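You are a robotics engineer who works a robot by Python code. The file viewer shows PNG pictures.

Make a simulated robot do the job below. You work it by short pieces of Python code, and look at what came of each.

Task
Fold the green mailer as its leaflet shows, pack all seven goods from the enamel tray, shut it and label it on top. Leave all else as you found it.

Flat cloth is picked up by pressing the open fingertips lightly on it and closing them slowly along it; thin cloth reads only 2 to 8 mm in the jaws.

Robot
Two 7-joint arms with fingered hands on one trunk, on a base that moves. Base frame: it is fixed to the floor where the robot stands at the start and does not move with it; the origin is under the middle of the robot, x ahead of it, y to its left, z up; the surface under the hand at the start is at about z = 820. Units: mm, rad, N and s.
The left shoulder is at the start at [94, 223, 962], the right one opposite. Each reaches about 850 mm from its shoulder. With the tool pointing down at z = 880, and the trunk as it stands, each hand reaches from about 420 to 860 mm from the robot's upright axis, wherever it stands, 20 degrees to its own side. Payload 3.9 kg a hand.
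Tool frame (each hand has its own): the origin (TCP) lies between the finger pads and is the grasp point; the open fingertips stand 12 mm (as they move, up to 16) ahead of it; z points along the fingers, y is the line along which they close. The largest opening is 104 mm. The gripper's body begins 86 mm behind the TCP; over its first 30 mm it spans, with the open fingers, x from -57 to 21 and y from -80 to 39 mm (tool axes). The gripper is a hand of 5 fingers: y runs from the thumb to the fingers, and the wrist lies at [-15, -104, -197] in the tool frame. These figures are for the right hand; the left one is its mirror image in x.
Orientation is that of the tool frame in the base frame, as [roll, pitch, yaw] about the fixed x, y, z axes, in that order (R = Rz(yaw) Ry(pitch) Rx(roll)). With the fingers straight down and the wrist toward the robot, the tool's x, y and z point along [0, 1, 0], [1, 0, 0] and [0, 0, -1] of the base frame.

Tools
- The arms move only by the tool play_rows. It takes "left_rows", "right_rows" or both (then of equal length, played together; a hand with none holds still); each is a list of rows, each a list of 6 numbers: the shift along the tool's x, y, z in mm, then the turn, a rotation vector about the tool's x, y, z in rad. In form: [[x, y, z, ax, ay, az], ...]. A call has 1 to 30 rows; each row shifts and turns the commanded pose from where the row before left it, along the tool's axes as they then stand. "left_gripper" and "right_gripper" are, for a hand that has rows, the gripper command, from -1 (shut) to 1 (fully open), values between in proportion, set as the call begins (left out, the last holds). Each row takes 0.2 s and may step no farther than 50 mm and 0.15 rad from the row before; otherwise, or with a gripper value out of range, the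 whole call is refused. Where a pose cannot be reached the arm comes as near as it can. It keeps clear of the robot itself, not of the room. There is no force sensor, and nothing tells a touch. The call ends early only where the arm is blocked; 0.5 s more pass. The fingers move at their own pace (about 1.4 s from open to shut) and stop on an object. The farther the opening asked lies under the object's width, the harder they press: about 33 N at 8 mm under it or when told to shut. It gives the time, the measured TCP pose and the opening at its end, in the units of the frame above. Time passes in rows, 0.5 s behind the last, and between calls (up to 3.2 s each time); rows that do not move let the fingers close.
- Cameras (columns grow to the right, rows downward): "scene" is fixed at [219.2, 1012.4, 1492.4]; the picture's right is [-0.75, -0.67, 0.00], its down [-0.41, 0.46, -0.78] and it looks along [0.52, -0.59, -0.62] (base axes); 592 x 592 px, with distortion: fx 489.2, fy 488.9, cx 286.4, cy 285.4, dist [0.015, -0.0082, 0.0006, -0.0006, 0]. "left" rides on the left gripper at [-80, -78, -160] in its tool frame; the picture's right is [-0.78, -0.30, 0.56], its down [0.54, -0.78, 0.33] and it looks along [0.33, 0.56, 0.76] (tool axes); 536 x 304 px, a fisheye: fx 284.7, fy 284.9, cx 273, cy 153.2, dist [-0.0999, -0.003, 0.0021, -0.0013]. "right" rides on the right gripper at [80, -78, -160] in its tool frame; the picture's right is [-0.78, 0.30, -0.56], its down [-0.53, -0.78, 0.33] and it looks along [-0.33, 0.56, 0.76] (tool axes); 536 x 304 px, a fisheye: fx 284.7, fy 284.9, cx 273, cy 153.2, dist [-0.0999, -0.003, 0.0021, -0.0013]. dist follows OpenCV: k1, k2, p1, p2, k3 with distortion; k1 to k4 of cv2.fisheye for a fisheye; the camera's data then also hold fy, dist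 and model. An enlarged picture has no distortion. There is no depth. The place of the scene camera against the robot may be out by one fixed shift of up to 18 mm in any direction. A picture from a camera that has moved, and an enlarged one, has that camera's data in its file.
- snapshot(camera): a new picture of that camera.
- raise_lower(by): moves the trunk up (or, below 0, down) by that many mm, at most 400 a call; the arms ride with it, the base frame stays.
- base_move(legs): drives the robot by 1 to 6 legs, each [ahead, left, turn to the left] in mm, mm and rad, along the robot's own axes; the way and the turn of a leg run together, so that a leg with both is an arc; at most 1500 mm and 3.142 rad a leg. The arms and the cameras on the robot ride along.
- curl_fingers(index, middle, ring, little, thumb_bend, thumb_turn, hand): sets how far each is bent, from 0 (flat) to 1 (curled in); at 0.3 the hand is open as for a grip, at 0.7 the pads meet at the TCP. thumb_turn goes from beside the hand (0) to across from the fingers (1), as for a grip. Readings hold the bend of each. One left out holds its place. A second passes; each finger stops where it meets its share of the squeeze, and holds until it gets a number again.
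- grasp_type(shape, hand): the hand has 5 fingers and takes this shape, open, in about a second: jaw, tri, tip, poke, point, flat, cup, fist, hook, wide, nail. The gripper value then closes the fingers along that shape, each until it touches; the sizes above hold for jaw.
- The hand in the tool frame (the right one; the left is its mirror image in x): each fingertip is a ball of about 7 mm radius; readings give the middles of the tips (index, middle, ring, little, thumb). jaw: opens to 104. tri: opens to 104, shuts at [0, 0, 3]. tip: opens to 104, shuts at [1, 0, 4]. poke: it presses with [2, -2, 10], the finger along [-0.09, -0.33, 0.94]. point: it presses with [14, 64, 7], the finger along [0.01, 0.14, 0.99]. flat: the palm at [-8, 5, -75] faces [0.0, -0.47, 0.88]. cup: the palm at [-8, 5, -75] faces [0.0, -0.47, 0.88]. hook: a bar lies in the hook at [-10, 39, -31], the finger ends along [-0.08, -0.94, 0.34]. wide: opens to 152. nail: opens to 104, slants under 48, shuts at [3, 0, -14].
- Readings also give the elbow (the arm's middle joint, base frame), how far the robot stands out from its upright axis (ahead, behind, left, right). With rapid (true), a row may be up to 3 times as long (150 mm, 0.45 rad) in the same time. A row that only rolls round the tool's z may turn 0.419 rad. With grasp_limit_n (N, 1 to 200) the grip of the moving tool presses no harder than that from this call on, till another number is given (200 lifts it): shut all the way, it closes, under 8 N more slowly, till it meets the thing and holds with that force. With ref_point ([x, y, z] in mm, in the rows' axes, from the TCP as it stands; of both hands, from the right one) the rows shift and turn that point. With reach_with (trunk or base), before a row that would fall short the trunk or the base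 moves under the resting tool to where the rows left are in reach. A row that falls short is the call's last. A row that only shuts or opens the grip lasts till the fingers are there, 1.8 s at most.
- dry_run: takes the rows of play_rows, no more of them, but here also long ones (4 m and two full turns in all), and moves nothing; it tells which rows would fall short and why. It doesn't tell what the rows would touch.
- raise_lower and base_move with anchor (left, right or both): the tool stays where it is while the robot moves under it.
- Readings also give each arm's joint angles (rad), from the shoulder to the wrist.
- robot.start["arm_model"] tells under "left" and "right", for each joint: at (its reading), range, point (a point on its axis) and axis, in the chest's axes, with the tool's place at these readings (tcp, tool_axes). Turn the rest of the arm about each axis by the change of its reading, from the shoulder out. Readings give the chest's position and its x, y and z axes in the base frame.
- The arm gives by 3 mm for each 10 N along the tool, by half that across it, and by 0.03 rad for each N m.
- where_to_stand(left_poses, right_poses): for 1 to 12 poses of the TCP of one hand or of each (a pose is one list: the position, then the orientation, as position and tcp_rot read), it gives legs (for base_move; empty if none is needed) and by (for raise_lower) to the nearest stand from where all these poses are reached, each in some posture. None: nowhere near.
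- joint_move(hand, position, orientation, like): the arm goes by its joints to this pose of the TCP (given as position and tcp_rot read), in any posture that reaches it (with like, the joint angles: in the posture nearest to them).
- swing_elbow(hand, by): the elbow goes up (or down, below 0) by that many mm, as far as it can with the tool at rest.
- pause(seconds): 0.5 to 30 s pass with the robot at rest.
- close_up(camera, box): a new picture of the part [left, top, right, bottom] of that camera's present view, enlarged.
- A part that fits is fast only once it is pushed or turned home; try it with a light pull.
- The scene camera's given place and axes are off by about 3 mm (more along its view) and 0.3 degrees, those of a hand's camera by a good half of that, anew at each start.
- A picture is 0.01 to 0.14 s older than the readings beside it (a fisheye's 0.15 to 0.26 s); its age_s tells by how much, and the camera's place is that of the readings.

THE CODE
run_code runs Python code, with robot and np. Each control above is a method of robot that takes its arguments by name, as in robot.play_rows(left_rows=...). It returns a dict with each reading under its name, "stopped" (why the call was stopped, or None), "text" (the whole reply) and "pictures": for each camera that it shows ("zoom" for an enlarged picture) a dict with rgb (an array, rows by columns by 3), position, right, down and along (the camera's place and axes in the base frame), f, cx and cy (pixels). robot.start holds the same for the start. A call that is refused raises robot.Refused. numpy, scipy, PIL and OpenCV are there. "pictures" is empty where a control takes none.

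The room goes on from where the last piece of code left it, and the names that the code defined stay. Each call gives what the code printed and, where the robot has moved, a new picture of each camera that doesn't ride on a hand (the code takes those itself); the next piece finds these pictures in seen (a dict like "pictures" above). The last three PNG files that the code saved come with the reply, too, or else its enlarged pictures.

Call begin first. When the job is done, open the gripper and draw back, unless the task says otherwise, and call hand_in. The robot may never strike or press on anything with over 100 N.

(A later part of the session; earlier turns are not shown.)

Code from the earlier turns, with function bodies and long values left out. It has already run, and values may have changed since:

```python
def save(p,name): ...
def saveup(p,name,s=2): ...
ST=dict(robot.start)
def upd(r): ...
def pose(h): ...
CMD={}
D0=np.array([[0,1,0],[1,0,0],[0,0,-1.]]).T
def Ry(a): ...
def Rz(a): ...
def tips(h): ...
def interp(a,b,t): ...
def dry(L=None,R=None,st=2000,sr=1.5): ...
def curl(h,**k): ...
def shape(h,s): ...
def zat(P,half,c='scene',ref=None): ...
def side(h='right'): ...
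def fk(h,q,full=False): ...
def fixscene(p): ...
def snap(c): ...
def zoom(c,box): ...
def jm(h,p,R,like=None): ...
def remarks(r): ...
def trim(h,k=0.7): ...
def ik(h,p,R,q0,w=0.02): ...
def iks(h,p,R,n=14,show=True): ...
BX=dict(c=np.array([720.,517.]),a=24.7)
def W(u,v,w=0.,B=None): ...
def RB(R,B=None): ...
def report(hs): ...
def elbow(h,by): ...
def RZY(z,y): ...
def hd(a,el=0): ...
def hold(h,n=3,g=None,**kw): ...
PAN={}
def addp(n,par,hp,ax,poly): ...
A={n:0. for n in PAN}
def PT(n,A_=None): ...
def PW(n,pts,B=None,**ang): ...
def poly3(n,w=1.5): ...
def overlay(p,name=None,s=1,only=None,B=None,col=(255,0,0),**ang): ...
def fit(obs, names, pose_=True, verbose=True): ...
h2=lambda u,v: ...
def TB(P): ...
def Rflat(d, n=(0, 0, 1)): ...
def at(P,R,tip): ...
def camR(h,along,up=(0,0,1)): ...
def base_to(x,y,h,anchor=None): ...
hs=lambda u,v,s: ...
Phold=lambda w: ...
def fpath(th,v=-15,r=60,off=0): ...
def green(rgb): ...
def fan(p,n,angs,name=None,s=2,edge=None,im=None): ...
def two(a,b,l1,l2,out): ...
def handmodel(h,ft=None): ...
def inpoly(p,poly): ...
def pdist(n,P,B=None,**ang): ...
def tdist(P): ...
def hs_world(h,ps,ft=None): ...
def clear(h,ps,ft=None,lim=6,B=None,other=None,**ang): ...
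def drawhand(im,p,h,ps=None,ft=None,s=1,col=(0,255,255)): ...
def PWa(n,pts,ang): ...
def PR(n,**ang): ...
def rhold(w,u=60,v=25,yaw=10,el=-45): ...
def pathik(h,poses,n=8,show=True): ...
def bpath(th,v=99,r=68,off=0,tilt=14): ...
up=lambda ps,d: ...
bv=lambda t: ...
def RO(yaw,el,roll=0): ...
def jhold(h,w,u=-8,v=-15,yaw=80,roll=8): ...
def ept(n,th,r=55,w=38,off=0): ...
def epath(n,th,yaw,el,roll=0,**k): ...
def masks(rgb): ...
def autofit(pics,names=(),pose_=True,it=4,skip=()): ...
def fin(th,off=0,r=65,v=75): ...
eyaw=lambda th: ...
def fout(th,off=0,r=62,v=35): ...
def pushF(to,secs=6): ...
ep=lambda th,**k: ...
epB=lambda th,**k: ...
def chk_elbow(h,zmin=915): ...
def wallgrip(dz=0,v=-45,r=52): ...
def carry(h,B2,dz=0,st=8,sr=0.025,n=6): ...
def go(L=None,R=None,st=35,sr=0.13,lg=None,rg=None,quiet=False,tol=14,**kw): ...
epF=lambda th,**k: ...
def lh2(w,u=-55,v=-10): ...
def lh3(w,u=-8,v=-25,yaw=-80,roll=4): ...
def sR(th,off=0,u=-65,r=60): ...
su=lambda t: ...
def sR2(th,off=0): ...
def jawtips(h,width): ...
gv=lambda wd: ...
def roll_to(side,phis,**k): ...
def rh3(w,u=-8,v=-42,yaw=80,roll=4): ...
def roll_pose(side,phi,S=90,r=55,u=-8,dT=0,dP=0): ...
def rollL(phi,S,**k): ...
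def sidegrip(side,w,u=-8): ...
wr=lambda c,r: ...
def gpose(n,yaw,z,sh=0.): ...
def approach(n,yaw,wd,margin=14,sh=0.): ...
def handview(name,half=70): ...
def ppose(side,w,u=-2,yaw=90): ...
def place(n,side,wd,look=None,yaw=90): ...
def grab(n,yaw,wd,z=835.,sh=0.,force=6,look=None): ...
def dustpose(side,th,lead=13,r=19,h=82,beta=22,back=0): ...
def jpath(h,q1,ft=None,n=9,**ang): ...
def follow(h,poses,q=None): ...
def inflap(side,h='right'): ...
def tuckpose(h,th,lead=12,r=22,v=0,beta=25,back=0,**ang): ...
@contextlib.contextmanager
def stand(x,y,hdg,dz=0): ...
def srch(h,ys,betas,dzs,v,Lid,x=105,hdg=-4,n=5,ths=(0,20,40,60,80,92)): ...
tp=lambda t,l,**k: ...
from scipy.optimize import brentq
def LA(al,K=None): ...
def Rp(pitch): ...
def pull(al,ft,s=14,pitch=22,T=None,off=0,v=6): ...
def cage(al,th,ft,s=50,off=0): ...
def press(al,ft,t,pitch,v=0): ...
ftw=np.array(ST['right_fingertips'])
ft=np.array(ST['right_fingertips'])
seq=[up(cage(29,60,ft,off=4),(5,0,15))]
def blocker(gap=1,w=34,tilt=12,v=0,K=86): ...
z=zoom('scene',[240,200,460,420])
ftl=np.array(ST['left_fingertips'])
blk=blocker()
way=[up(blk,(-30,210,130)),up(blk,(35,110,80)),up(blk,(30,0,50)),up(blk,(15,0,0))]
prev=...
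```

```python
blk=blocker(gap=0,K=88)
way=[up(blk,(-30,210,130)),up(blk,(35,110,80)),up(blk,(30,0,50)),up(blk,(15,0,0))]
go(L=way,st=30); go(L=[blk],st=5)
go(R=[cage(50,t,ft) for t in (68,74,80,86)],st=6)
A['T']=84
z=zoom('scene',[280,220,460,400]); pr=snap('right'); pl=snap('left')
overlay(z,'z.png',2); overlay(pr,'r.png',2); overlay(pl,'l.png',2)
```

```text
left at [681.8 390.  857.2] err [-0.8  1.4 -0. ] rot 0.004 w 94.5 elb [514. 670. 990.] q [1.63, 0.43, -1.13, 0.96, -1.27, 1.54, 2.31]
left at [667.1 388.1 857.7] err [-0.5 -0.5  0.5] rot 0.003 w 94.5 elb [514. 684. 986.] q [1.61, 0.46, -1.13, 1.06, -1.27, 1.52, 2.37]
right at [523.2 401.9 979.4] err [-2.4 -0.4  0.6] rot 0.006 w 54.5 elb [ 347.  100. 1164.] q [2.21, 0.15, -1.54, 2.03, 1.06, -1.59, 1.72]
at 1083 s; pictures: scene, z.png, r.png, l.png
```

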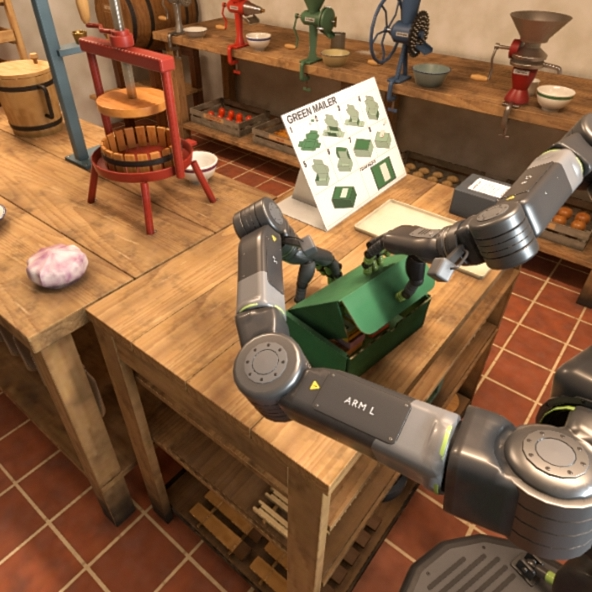

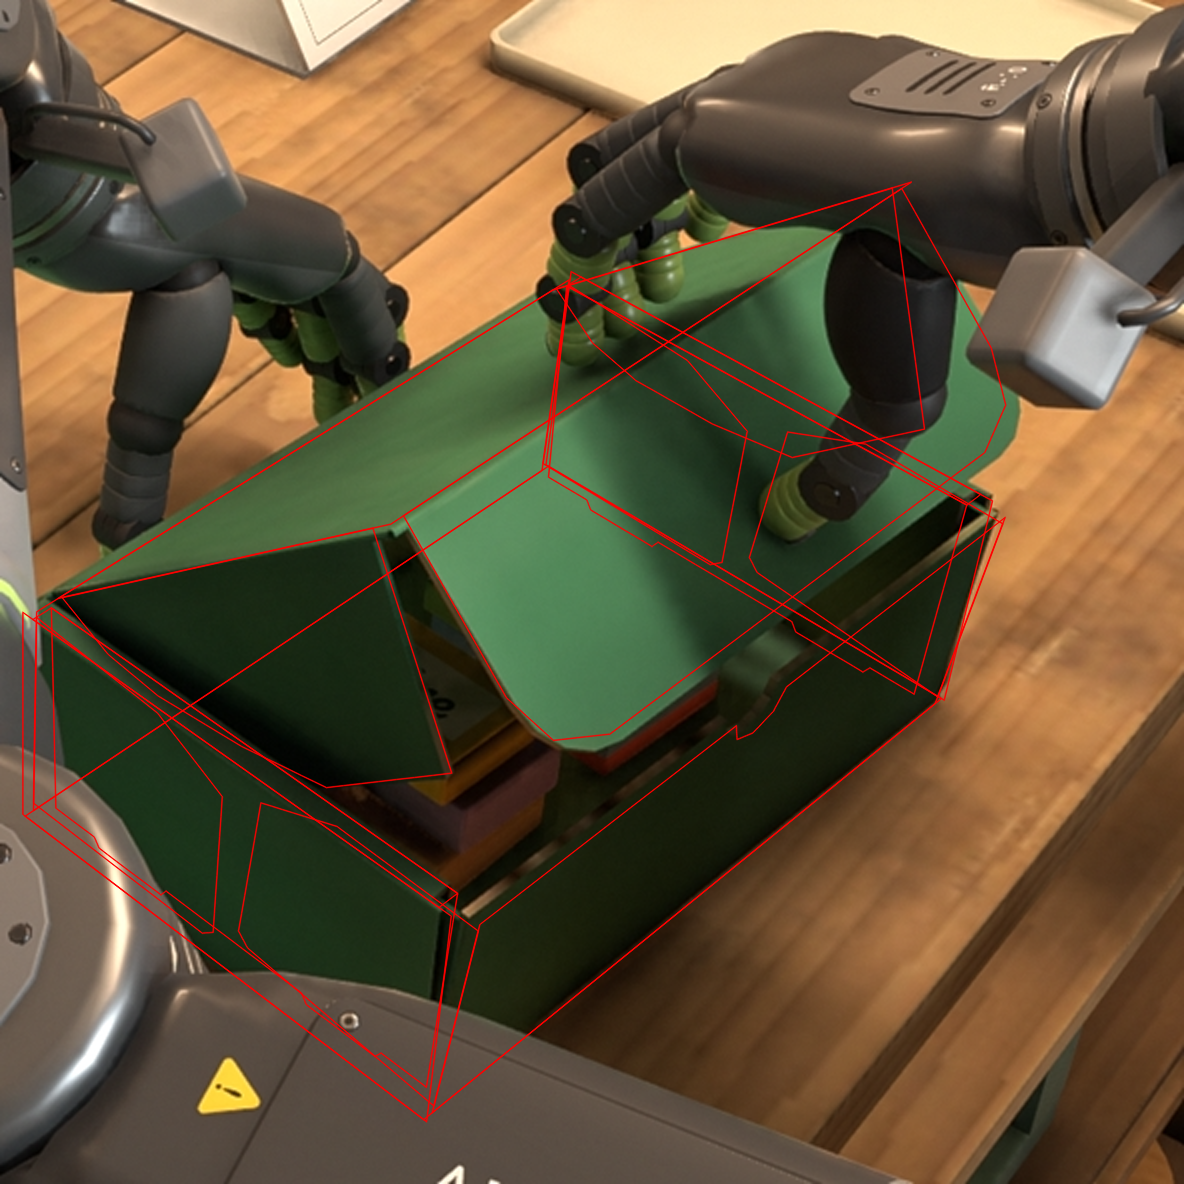

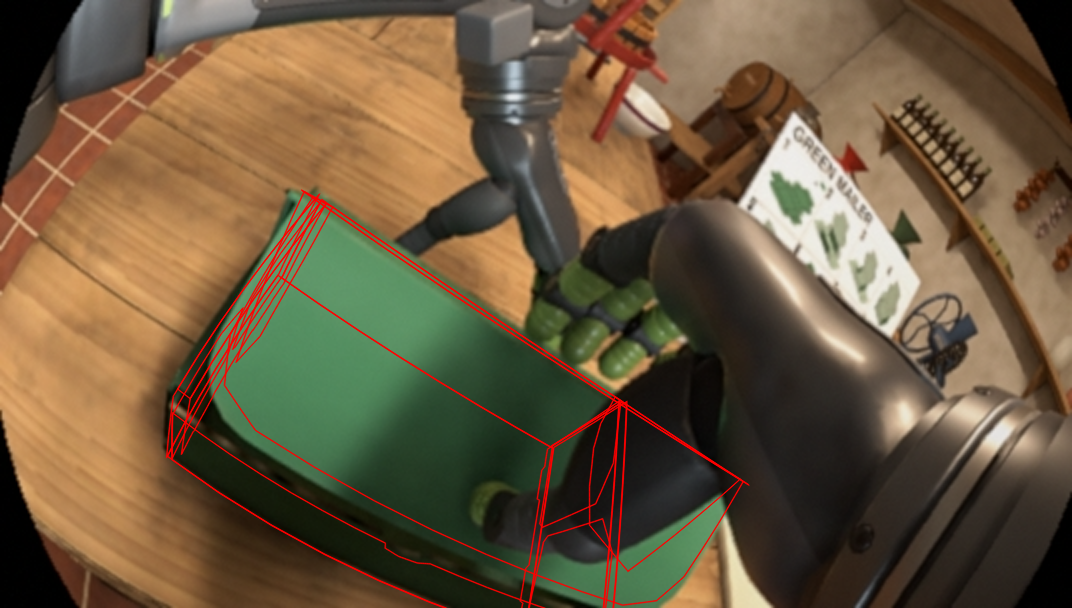

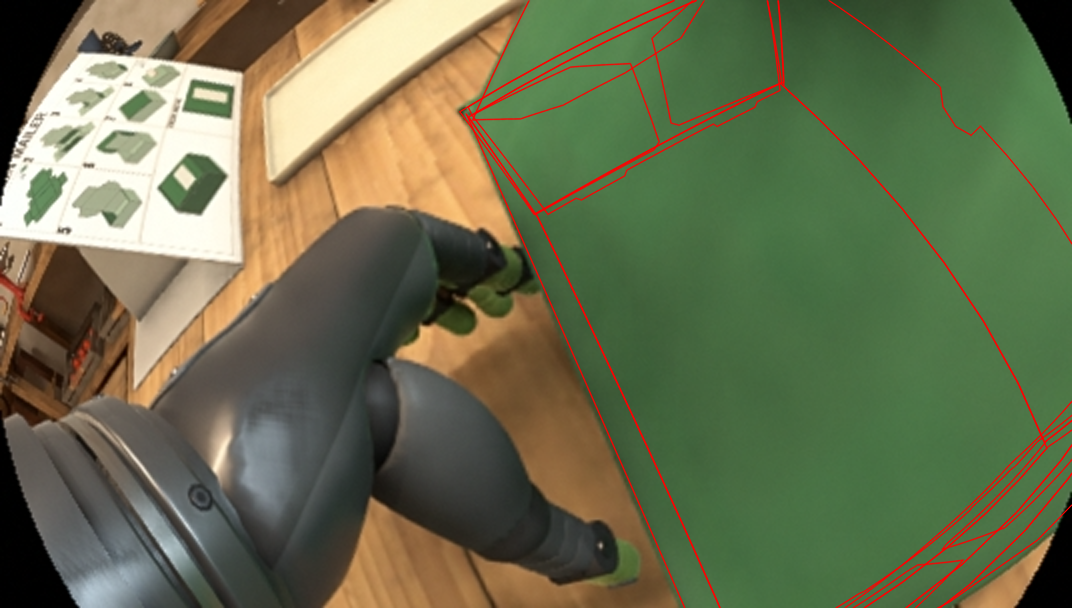

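```python
A['T']=79
autofit([z,pl,pr],['K','Lid','T','F'],skip=('DL','DR'))
overlay(z,'z.png',2)
def inb(P): return (np.atleast_2d(P)-W(0,0,0))@Rz(BX['a'])
def inpan(n,P):
    Rr,t=PT(n,A); return np.round((inb(P)-t)@Rr,1)
print('thumb in T',inpan('T',tips('right')[4])); print('fingers in lid',inpan('Lid',tips('right')[:3])); print(ST['right_fingertips'])
print('left in K',inpan('K',tips('left')[[0,4]]))
zz=zat(W(-80,95,95),22); overlay(zz,'a.png',1.5)
zz=zat(W(-80,-95,95),22); overlay(zz,'b.png',1.5)
print(PAN['T']['poly'],PAN['F']['poly'])
```

```text
fit c [575.9 400.2] a -5.7 {'K': 91.1, 'Lid': 49.6, 'T': 73.0, 'F': 83.9} med res 1.2 359
thumb in T [[355.8  -3.7  -0.4]]
fingers in lid [[281.9   3.4  -5.9]
 [281.3 -14.5  -6. ]
 [283.8 -29.4  -8.5]]
[[6.6, 33.8, 3.7], [-11.3, 34.1, 4.1], [-26.2, 34.6, 0.6], [-43.2, 36.7, -11.2], [0.3, -35.2, 3.6]]
left in K [[110.3 -59.6  -6. ]
 [109.7  54.9 -16.8]]
[[ 303. -102.]
 [ 353. -102.]
 [ 368.  -96.]
 [ 375.  -80.]
 [ 375.   80.]
 [ 368.   96.]
 [ 353.  102.]
 [ 303.  102.]] [[ -76.5 -114.7]
 [-154.5 -114.7]
 [-154.5  -11. ]
 [-147.    -8. ]
 [-144.     0. ]
 [-147.     8. ]
 [-154.5   11. ]
 [-154.5  114.7]
 [ -76.5  114.7]]
at 1083 s; pictures: z.png, a.png, b.png
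```

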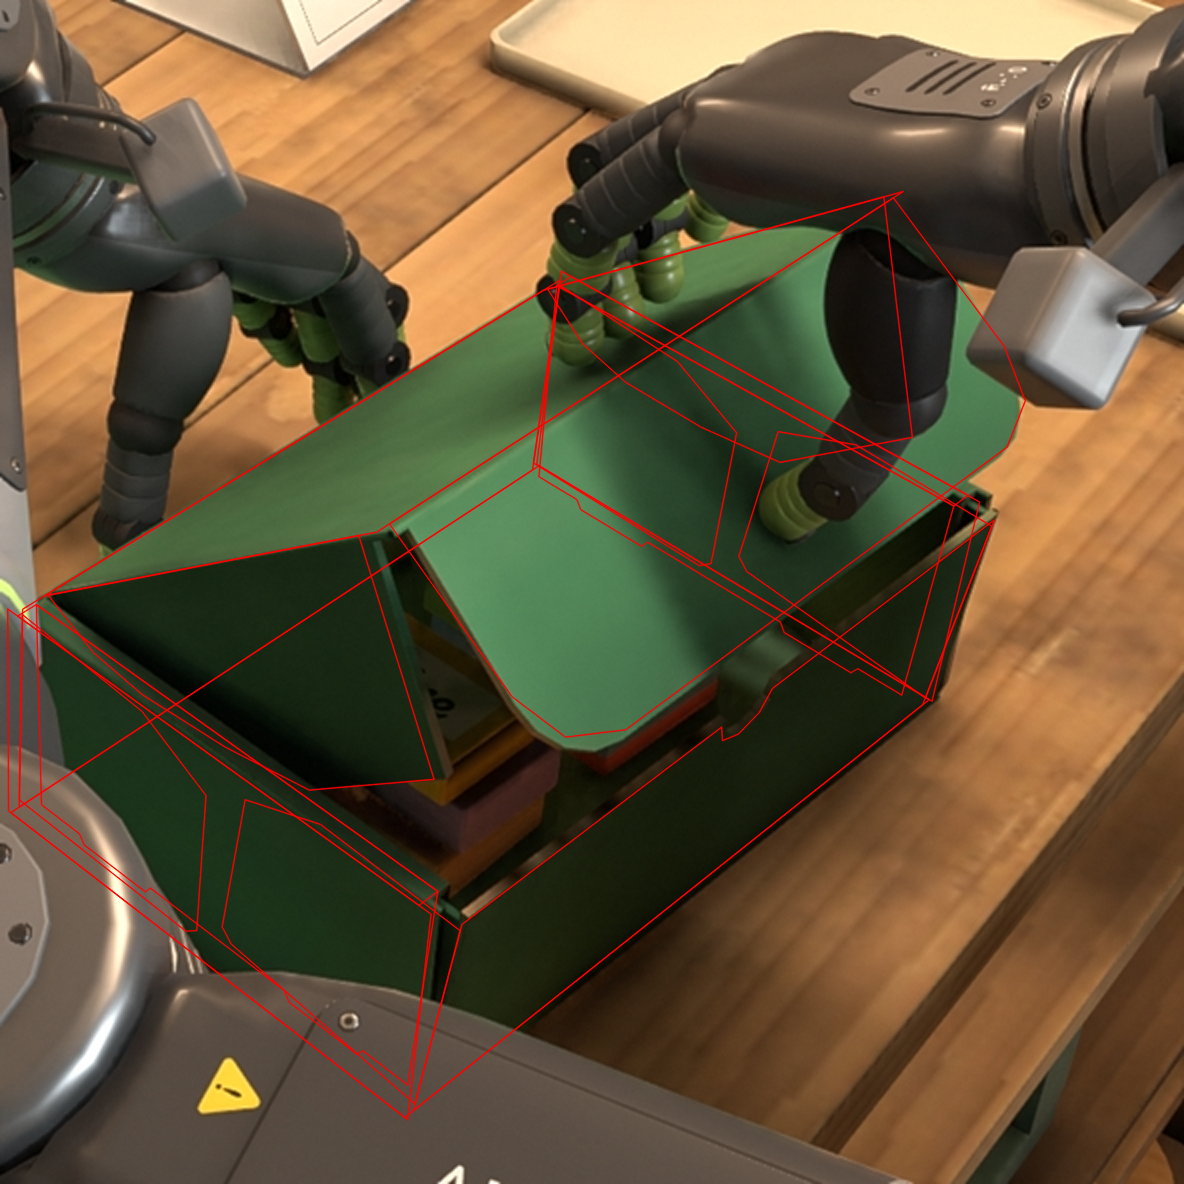

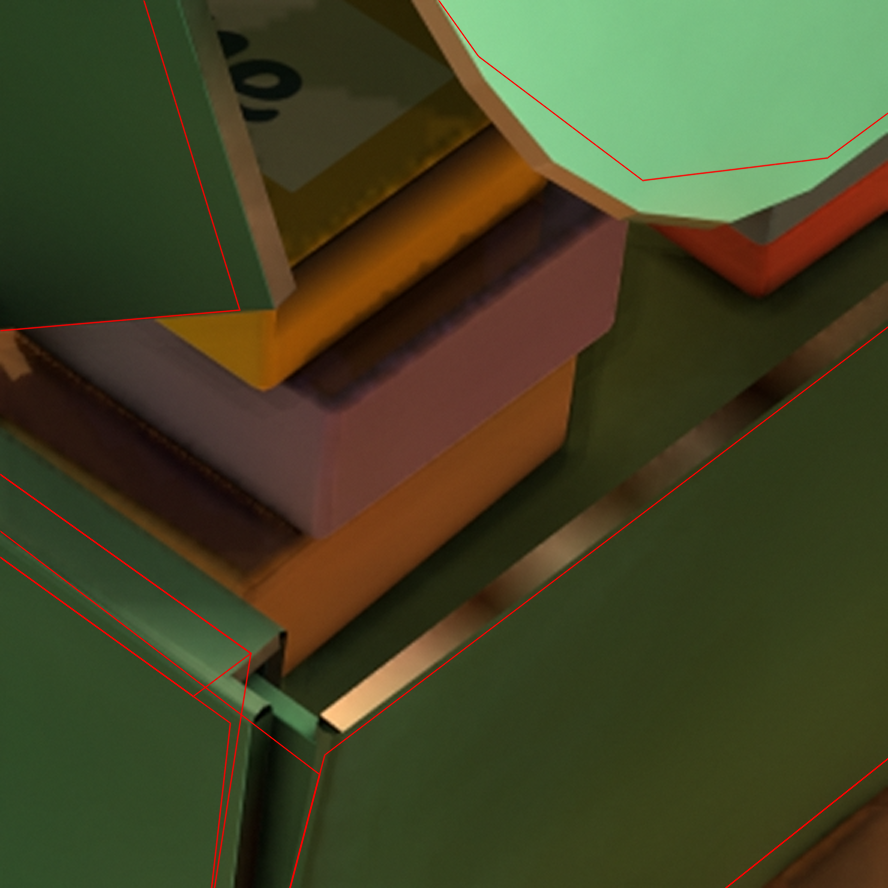

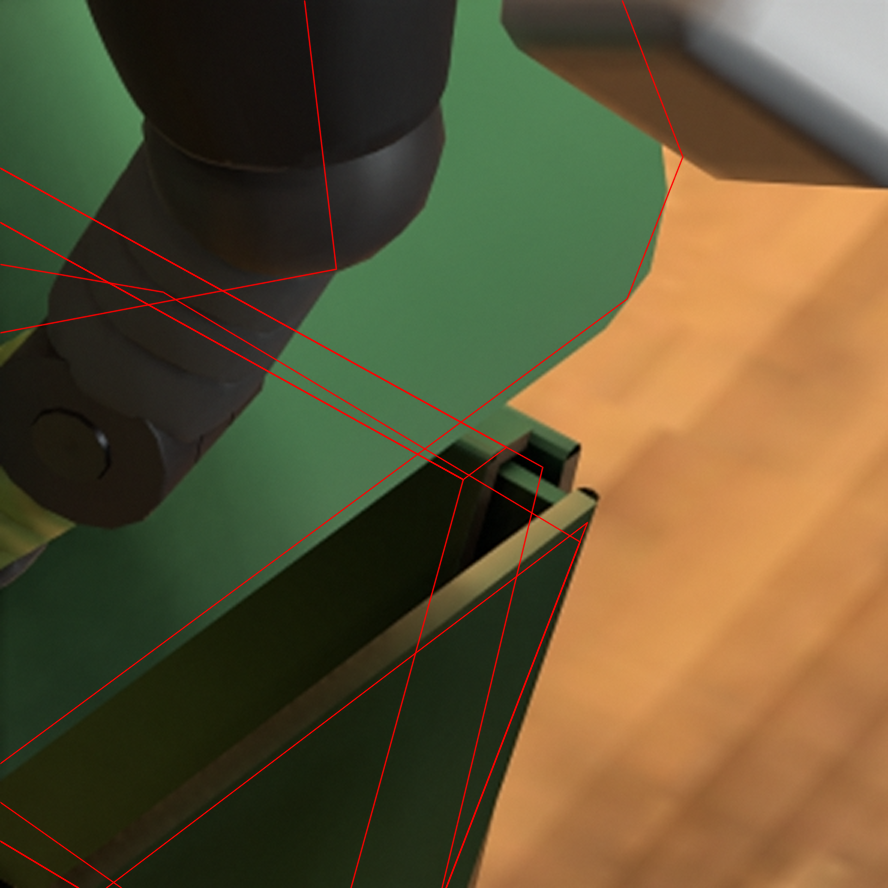

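```python
zb=zz
BX.update(c=np.array([575.9,400.2]),a=-5.7)
za=zat(W(-80,95,95),22)
obs=[(za,'F',(-154.5,114.7,1.5),hs(330,722,1.5)),(za,'DL',(272,175.5,1.5),hs(286,298,1.5)),(za,'T',(375,80,0),hs(810,190,1.5)),
     (zb,'F',(-154.5,-114.7,1.5),hs(590,494,1.5)),(zb,'T',(375,-80,0),hs(604,327,1.5)),
     (z,'Lid',(303,106.5,1.5),hs(397,530,2)),(z,'Lid',(154,106.5,0),hs(58,594,2)),(z,'base',(-78,-114.7,0),hs(943,697,2)),
     (za,'SL',(-76.5,118+78,1.5),hs(262,712,1.5))]
fit(obs[:-1],['K','Lid','T','F','DL'])
print('thumb in T',inpan('T',tips('right')[4])); print('fingers in lid',inpan('Lid',tips('right')[:3]))
print('left in K',inpan('K',tips('left')[[0,4]]))
print('tip',inb(PW('T',(375,0,0))),'wall',inb(PW('F',(-154.5,0,3))),'hinge',inb(PW('Lid',(154,0,1.5))))
overlay(z,'z.png',2)
```

```text
{'c': array([574. , 396.4]), 'a': np.float64(-5.551295460430796)} {'K': 91.9, 'Lid': 48.8, 'T': 82.3, 'F': 86.7, 'DL': 95.4} res [ 0.9 -0.8  0.7  0.7  0.4 -0.6  0.1 -0.6 -0.4  0.2 -0.1 -0.2  0.3 -1.3 -1.8  2.8]
thumb in T [[353.    0.6  -7.1]]
fingers in lid [[279.9   7.5  -7.4]
 [279.3 -10.4  -7.6]
 [281.9 -25.3 -10.1]]
left in K [[110.2 -55.7  -7.9]
 [109.4  58.8 -19. ]]
tip [[-95.   -0.  125.5]] wall [[-79.5  -0.   79.5]] hinge [[74. -0. 79.]]
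at 1083 s; pictures: z.png
```

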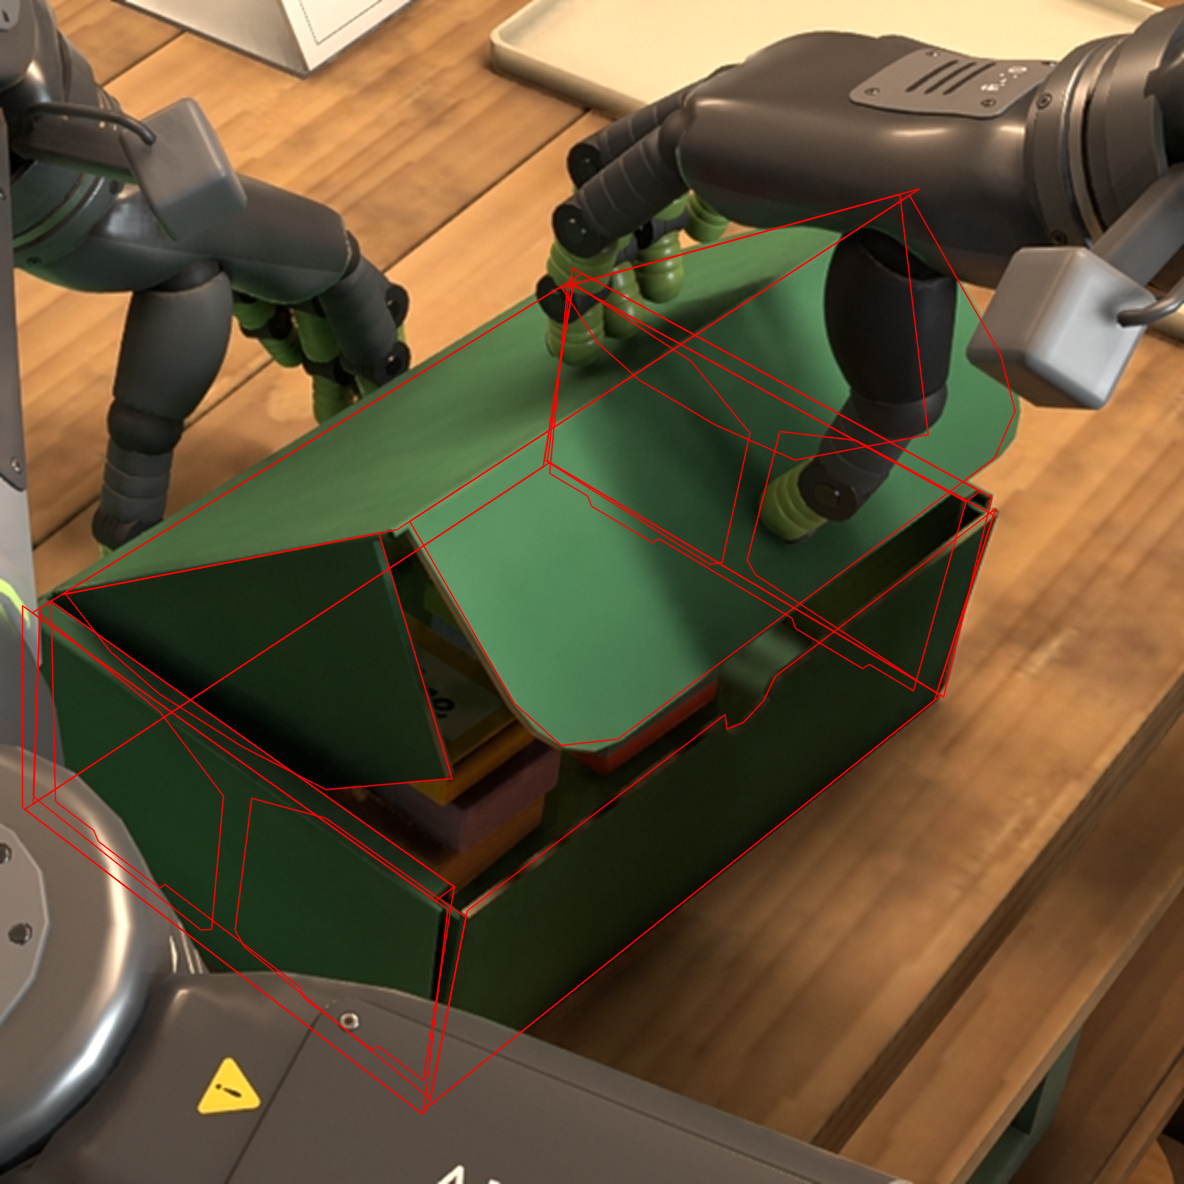

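```python
pi_=tips('left')[0]; Rr=Rz(5.3); p,R=CMD['left']
go(L=[(pi_+Rr@(p-pi_),Rr@R)])
print('left in K',inpan('K',tips('left')[[0,4]]))
ft=np.array(ST['right_fingertips']); du=RB(np.array([2.5,0,-0.5]))
def tipof(al,th): return inb(PW('T',(375,0,0),**LA(al),T=th))[0][[0,2]]
path1=[]
for al,th in [(51,90),(53,98),(56,105),(61,105),(66,104)]:
    ps=cage(al,th,ft,s=49); path1.append(up(ps,du)); print(al,th,'t %.0f pitch %.0f'%(cage.t,cage.pitch),tipof(al,th),clear('right',ps,ft,lim=8,other=(pose('left'),None),**LA(al),T=th))
def thin(al): return brentq(lambda th:tipof(al,th)[0]-(-79.5+(79.5-tipof(al,th)[1])*0.058),60,120)
path2=[];path3=[]
for al,t,pt in [(68,37,31),(70,36,25),(75,34,16),(81,32,9),(87,31,4),(92,30,2)]:
    ps=press(al,ft,t,pt); (path2 if al<=70 else path3).append(ps); print(al,'%.0f'%thin(al),inb(ps[0]+ps[1]@ft[4])[0][[0,2]],clear('right',ps,ft,lim=8,other=(pose('left'),None),**LA(al),T=thin(al)))
dry(R=path1+path2+path3)
```

```text
left at [662.2 390.  856.7] err [-0.1  0.3 -0.5] rot 0.003 w 94.5 elb [511. 701. 979.] q [1.59, 0.52, -1.13, 1.17, -1.29, 1.45, 2.49]
left in K [[109.4 -54.9  -7.9]
 [108.9  60.1  -8.4]]
51 90 t 29 pitch 18 [-88.3 117.7] Lid:idxT -0, Lid:midT 0, Lid:ringT 2, Lid:idx2 7, T:thT 0
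53 98 t 35 pitch 21 [-81.3 106.4] Lid:idxT -0, Lid:midT 0, Lid:ringT 2, Lid:idx2 7, T:thT 0
56 105 t 41 pitch 24 [-74.4  94.7] Lid:idxT -0, Lid:midT 0, Lid:ringT 2, Lid:idx2 7, T:thT 0
61 105 t 41 pitch 29 [-75.2  81.7] Lid:idxT -0, Lid:midT 0, Lid:ringT 2, Lid:idx2 7, T:thT 0
66 104 t 40 pitch 34 [-76.1  68.9] Lid:idxT -0, Lid:midT 0, Lid:ringT 2, Lid:idx2 7, T:thT 0
68 102 [-86.2  93.9] Lid:midT -0, Lid:idxT 0, Lid:ringT 3, Lid:idx2 8, T:thT 5
70 101 [-92.1  97.1] Lid:midT -0, Lid:idxT 0, Lid:ringT 3
75 100 [-101.4   98.6] Lid:midT -0, Lid:idxT 0, Lid:ringT 3
81 97 [-108.5   95.6] Lid:midT -0, Lid:idxT 0, Lid:ringT 3
87 93 [-112.3   89.5] Lid:midT -0, Lid:idxT 0, Lid:ringT 3
92 89 [-114.2   81.6] Lid:midT -0, Lid:idxT 0, Lid:ringT 3
every row is in reach
right fingertips at the last pose, as now bent (base frame): [[529.0, 407.0, 904.0], [528.0, 390.0, 904.0], [527.0, 374.0, 908.0], [527.0, 358.0, 920.0], [460.0, 407.0, 902.0]]
at 1084 s; pictures: scene
```

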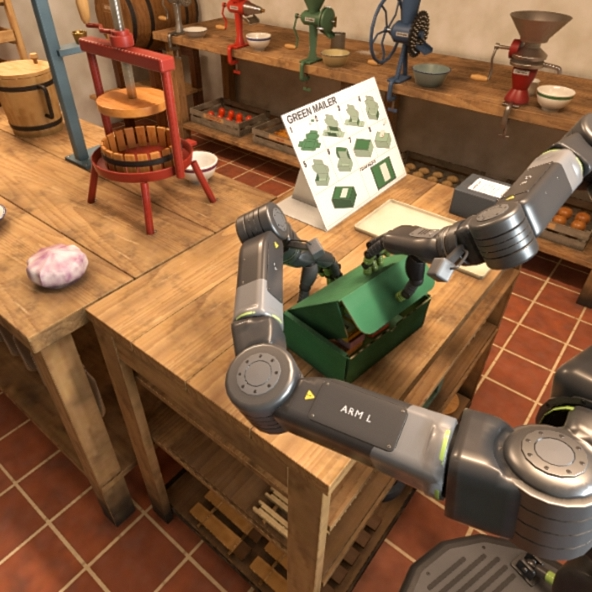

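```python
def rerr(): return inb(pose('right')[0])[0]-inb(CMD['right'][0])[0]
go(R=path1,st=8,sr=0.08); e1=rerr(); print(e1)
z1=zoom('scene',[300,240,450,390]); overlay(z1,'a.png',1.5,only=['T','F'],**LA(66),T=104)
if e1[2]<3.8:
    go(R=path2,st=8,sr=0.1); e2=rerr(); print(e2)
    z2=zoom('scene',[300,240,450,390]); save(z2,'b.png')
    if e2[2]<4.2:
        go(R=path3[:2],st=10,sr=0.1); e3=rerr(); print(e3)
        if e3[2]<4.5:
            go(R=path3[2:],st=10,sr=0.1); print(rerr())
z=zoom('scene',[280,220,460,400]); saveup(z,'z.png',2)
```

```text
right at [523.7 402.1 935.3] err [-0.7  0.1  0.6] rot 0.005 w 53.0 elb [ 365.  123. 1143.] q [2.15, 0.07, -1.77, 2.21, 0.64, -1.74, 2.02]
[-0.7  0.1  0.6]
right at [513.  402.8 934.2] err [ 0.5  0.5 -0.6] rot 0.004 w 53.0 elb [ 361.  112. 1142.] q [2.16, 0.1, -1.68, 2.18, 0.82, -1.68, 1.93]
[ 0.4  0.5 -0.6]
right at [500.8 403.6 924.5] err [0.9 0.  0.3] rot 0.006 w 54.5 elb [ 360.  100. 1134.] q [2.12, 0.14, -1.57, 2.07, 1.09, -1.6, 1.76]
[0.9 0.1 0.3]
right at [494.9 403.2 908.1] err [-0.1 -0.8  2.1] rot 0.006 w 54.1 elb [ 365.   96. 1125.] q [2.07, 0.14, -1.57, 2.02, 1.17, -1.57, 1.71]
[-0.  -0.8  2.1]
at 1090 s; pictures: scene, a.png, b.png, z.png
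```

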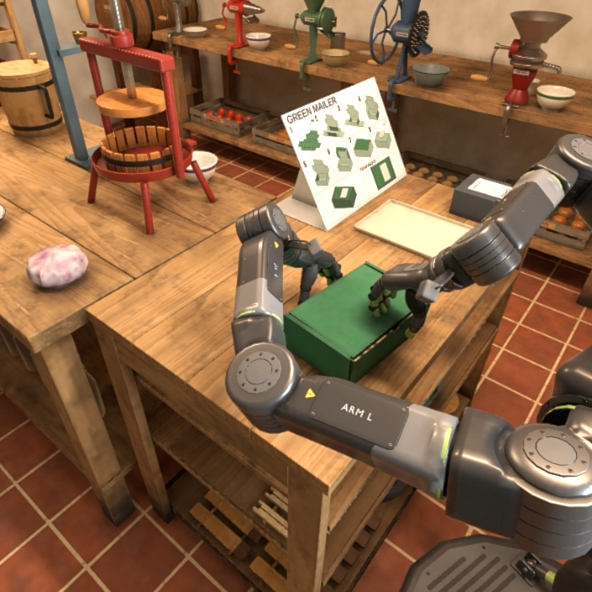

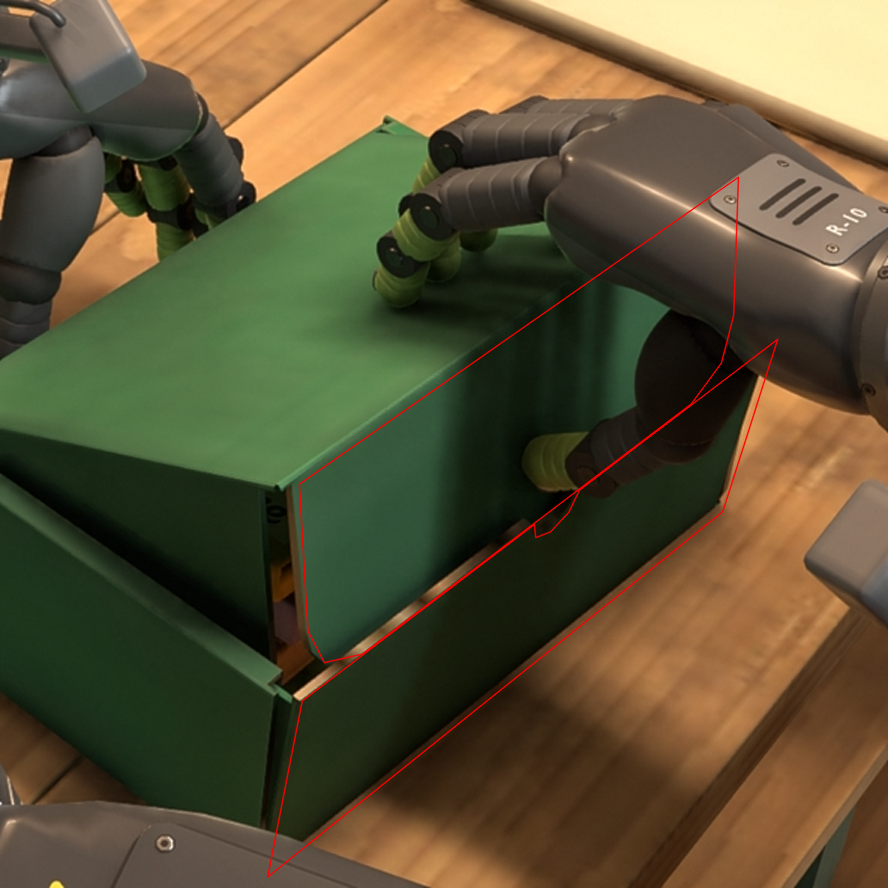

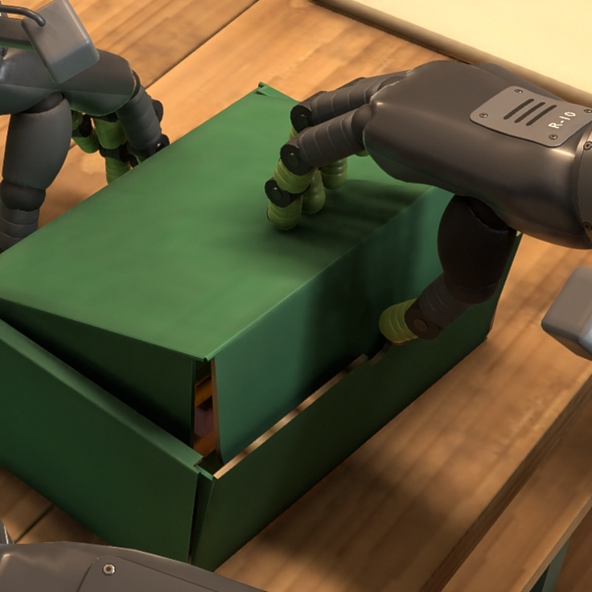

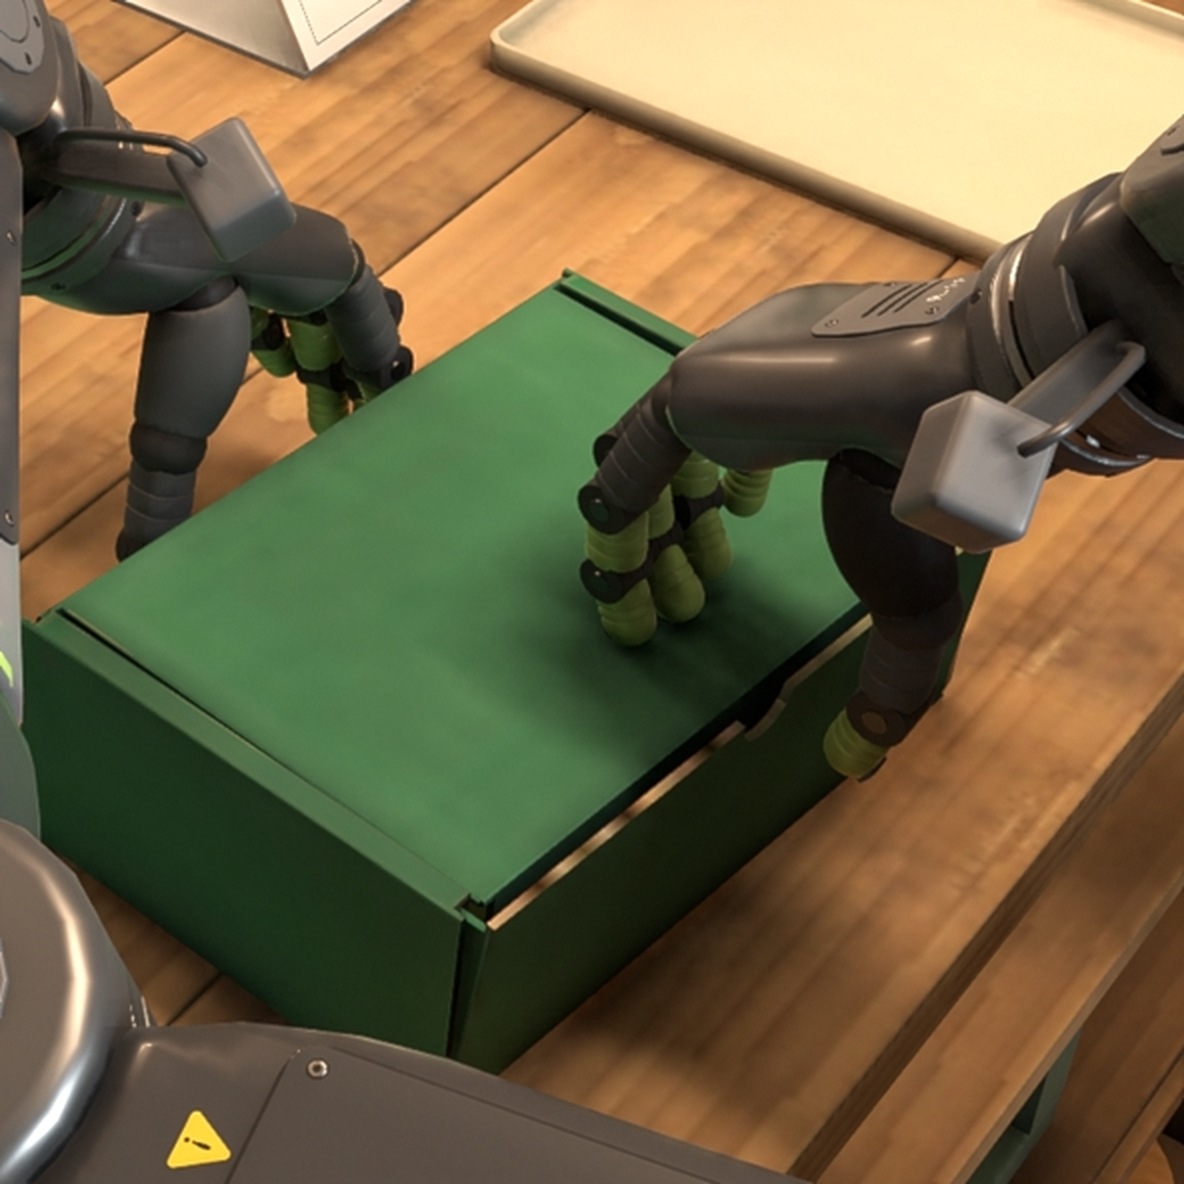

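```python
go(R=[up(CMD['right'],(0,0,-3))]); print(rerr())
upd(robot.pause(seconds=20))
go(R=[up(CMD['right'],(0,0,12))],st=4)
z1=zoom('scene',[280,220,460,400]); save(z1,'a.png')
go(R=[up(CMD['right'],(0,0,50)),up(CMD['right'],(-30,-120,140))],L=[up(CMD['left'],(25,0,10)),up(CMD['left'],(30,20,110))],st=25)
go(L=[up(CMD['left'],(-40,150,30)),up(CMD['left'],(-220,360,20))])
upd(robot.pause(seconds=10))
A.update(LA(90),T=88)
z=zoom('scene',[260,230,460,430]); autofit([z],['K','Lid','F'],skip=('DL','DR','T')); saveup(z,'z.png',2)
```

```text
right at [495.2 402.9 908.2] err [ 0.2 -1.1  5.2] rot 0.013 w 53.5 elb [ 365.   98. 1124.] q [2.07, 0.14, -1.58, 2.02, 1.16, -1.57, 1.72]
[ 0.3 -1.1  5.2]
right at [494.7 403.  915.9] err [-0.3 -1.   0.9] rot 0.004 w 54.2 elb [ 363.   97. 1128.] q [2.08, 0.15, -1.55, 2.01, 1.19, -1.58, 1.7]
left at [693.7 410.5 969.8] err [1.4 0.8 2.6] rot 0.006 w 94.8 elb [ 517.  673. 1047.] q [1.82, 0.43, -1.11, 0.87, -1.23, 1.67, 2.43]
right at [ 463.   284.1 1053.8] err [-2.   0.1 -1.2] rot 0.004 w 54.2 elb [ 277.    0. 1169.] q [2.27, 0.53, -1.3, 2.05, 1.52, -1.69, 1.36]
left at [472.  770.5 987. ] err [-0.3  0.8 -0.2] rot 0.006 w 94.8 elb [ 277.  958. 1037.] q [1.59, 1.64, -0.91, 1.73, -0.76, 1.89, 2.28]
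fit c [572.5 398.5] a -4.3 {'K': 90.5, 'Lid': 84.9, 'F': 84.5} med res 0.5 236
at 1129 s; pictures: scene, a.png, z.png
```

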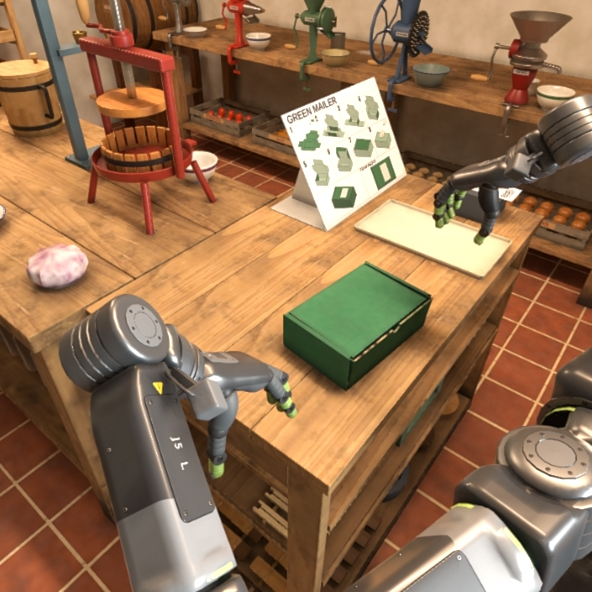

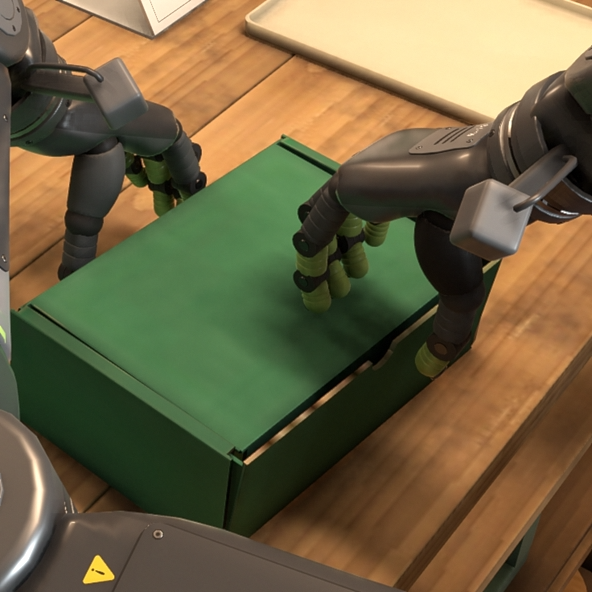

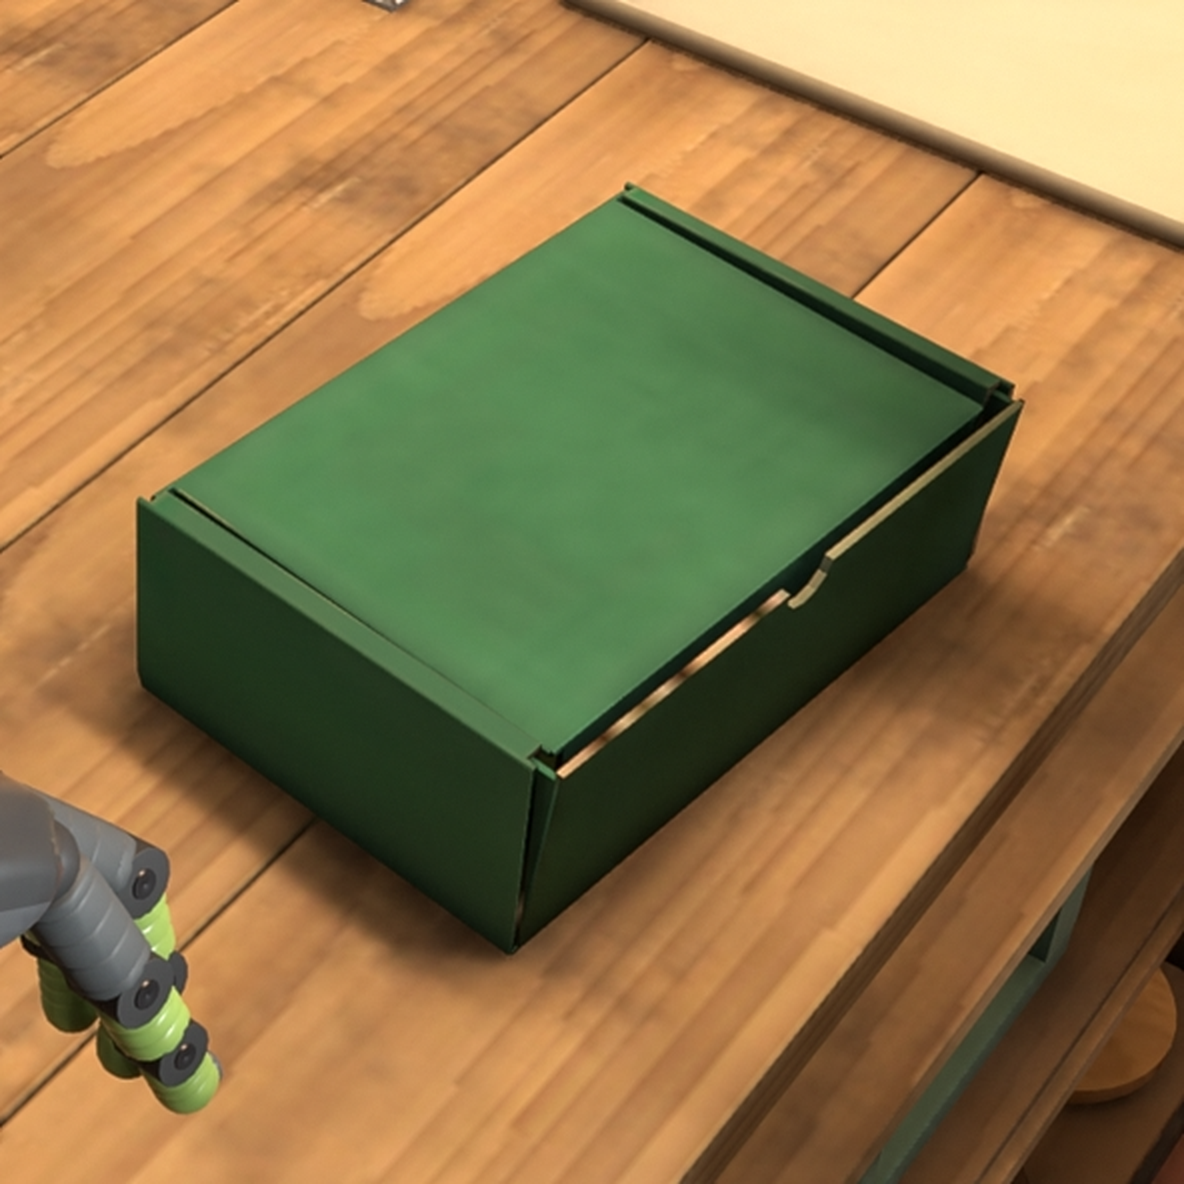

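```python
A.update(Lid=90.5,K=90.5)
Zshut=z
go(R=[up(CMD['right'],(-40,60,40))])
za=zoom('scene',[305,135,410,240]); saveup(za,'a.png',2)
zb=zoom('scene',[440,160,540,260]); saveup(zb,'b.png',2)
```

```text
right at [ 423.3  343.5 1093. ] err [-1.7 -0.5 -2. ] rot 0.004 w 54.2 elb [ 280.   44. 1218.] q [2.42, 0.37, -1.26, 1.99, 1.66, -1.75, 1.49]
at 1130 s; pictures: scene, a.png, b.png
```

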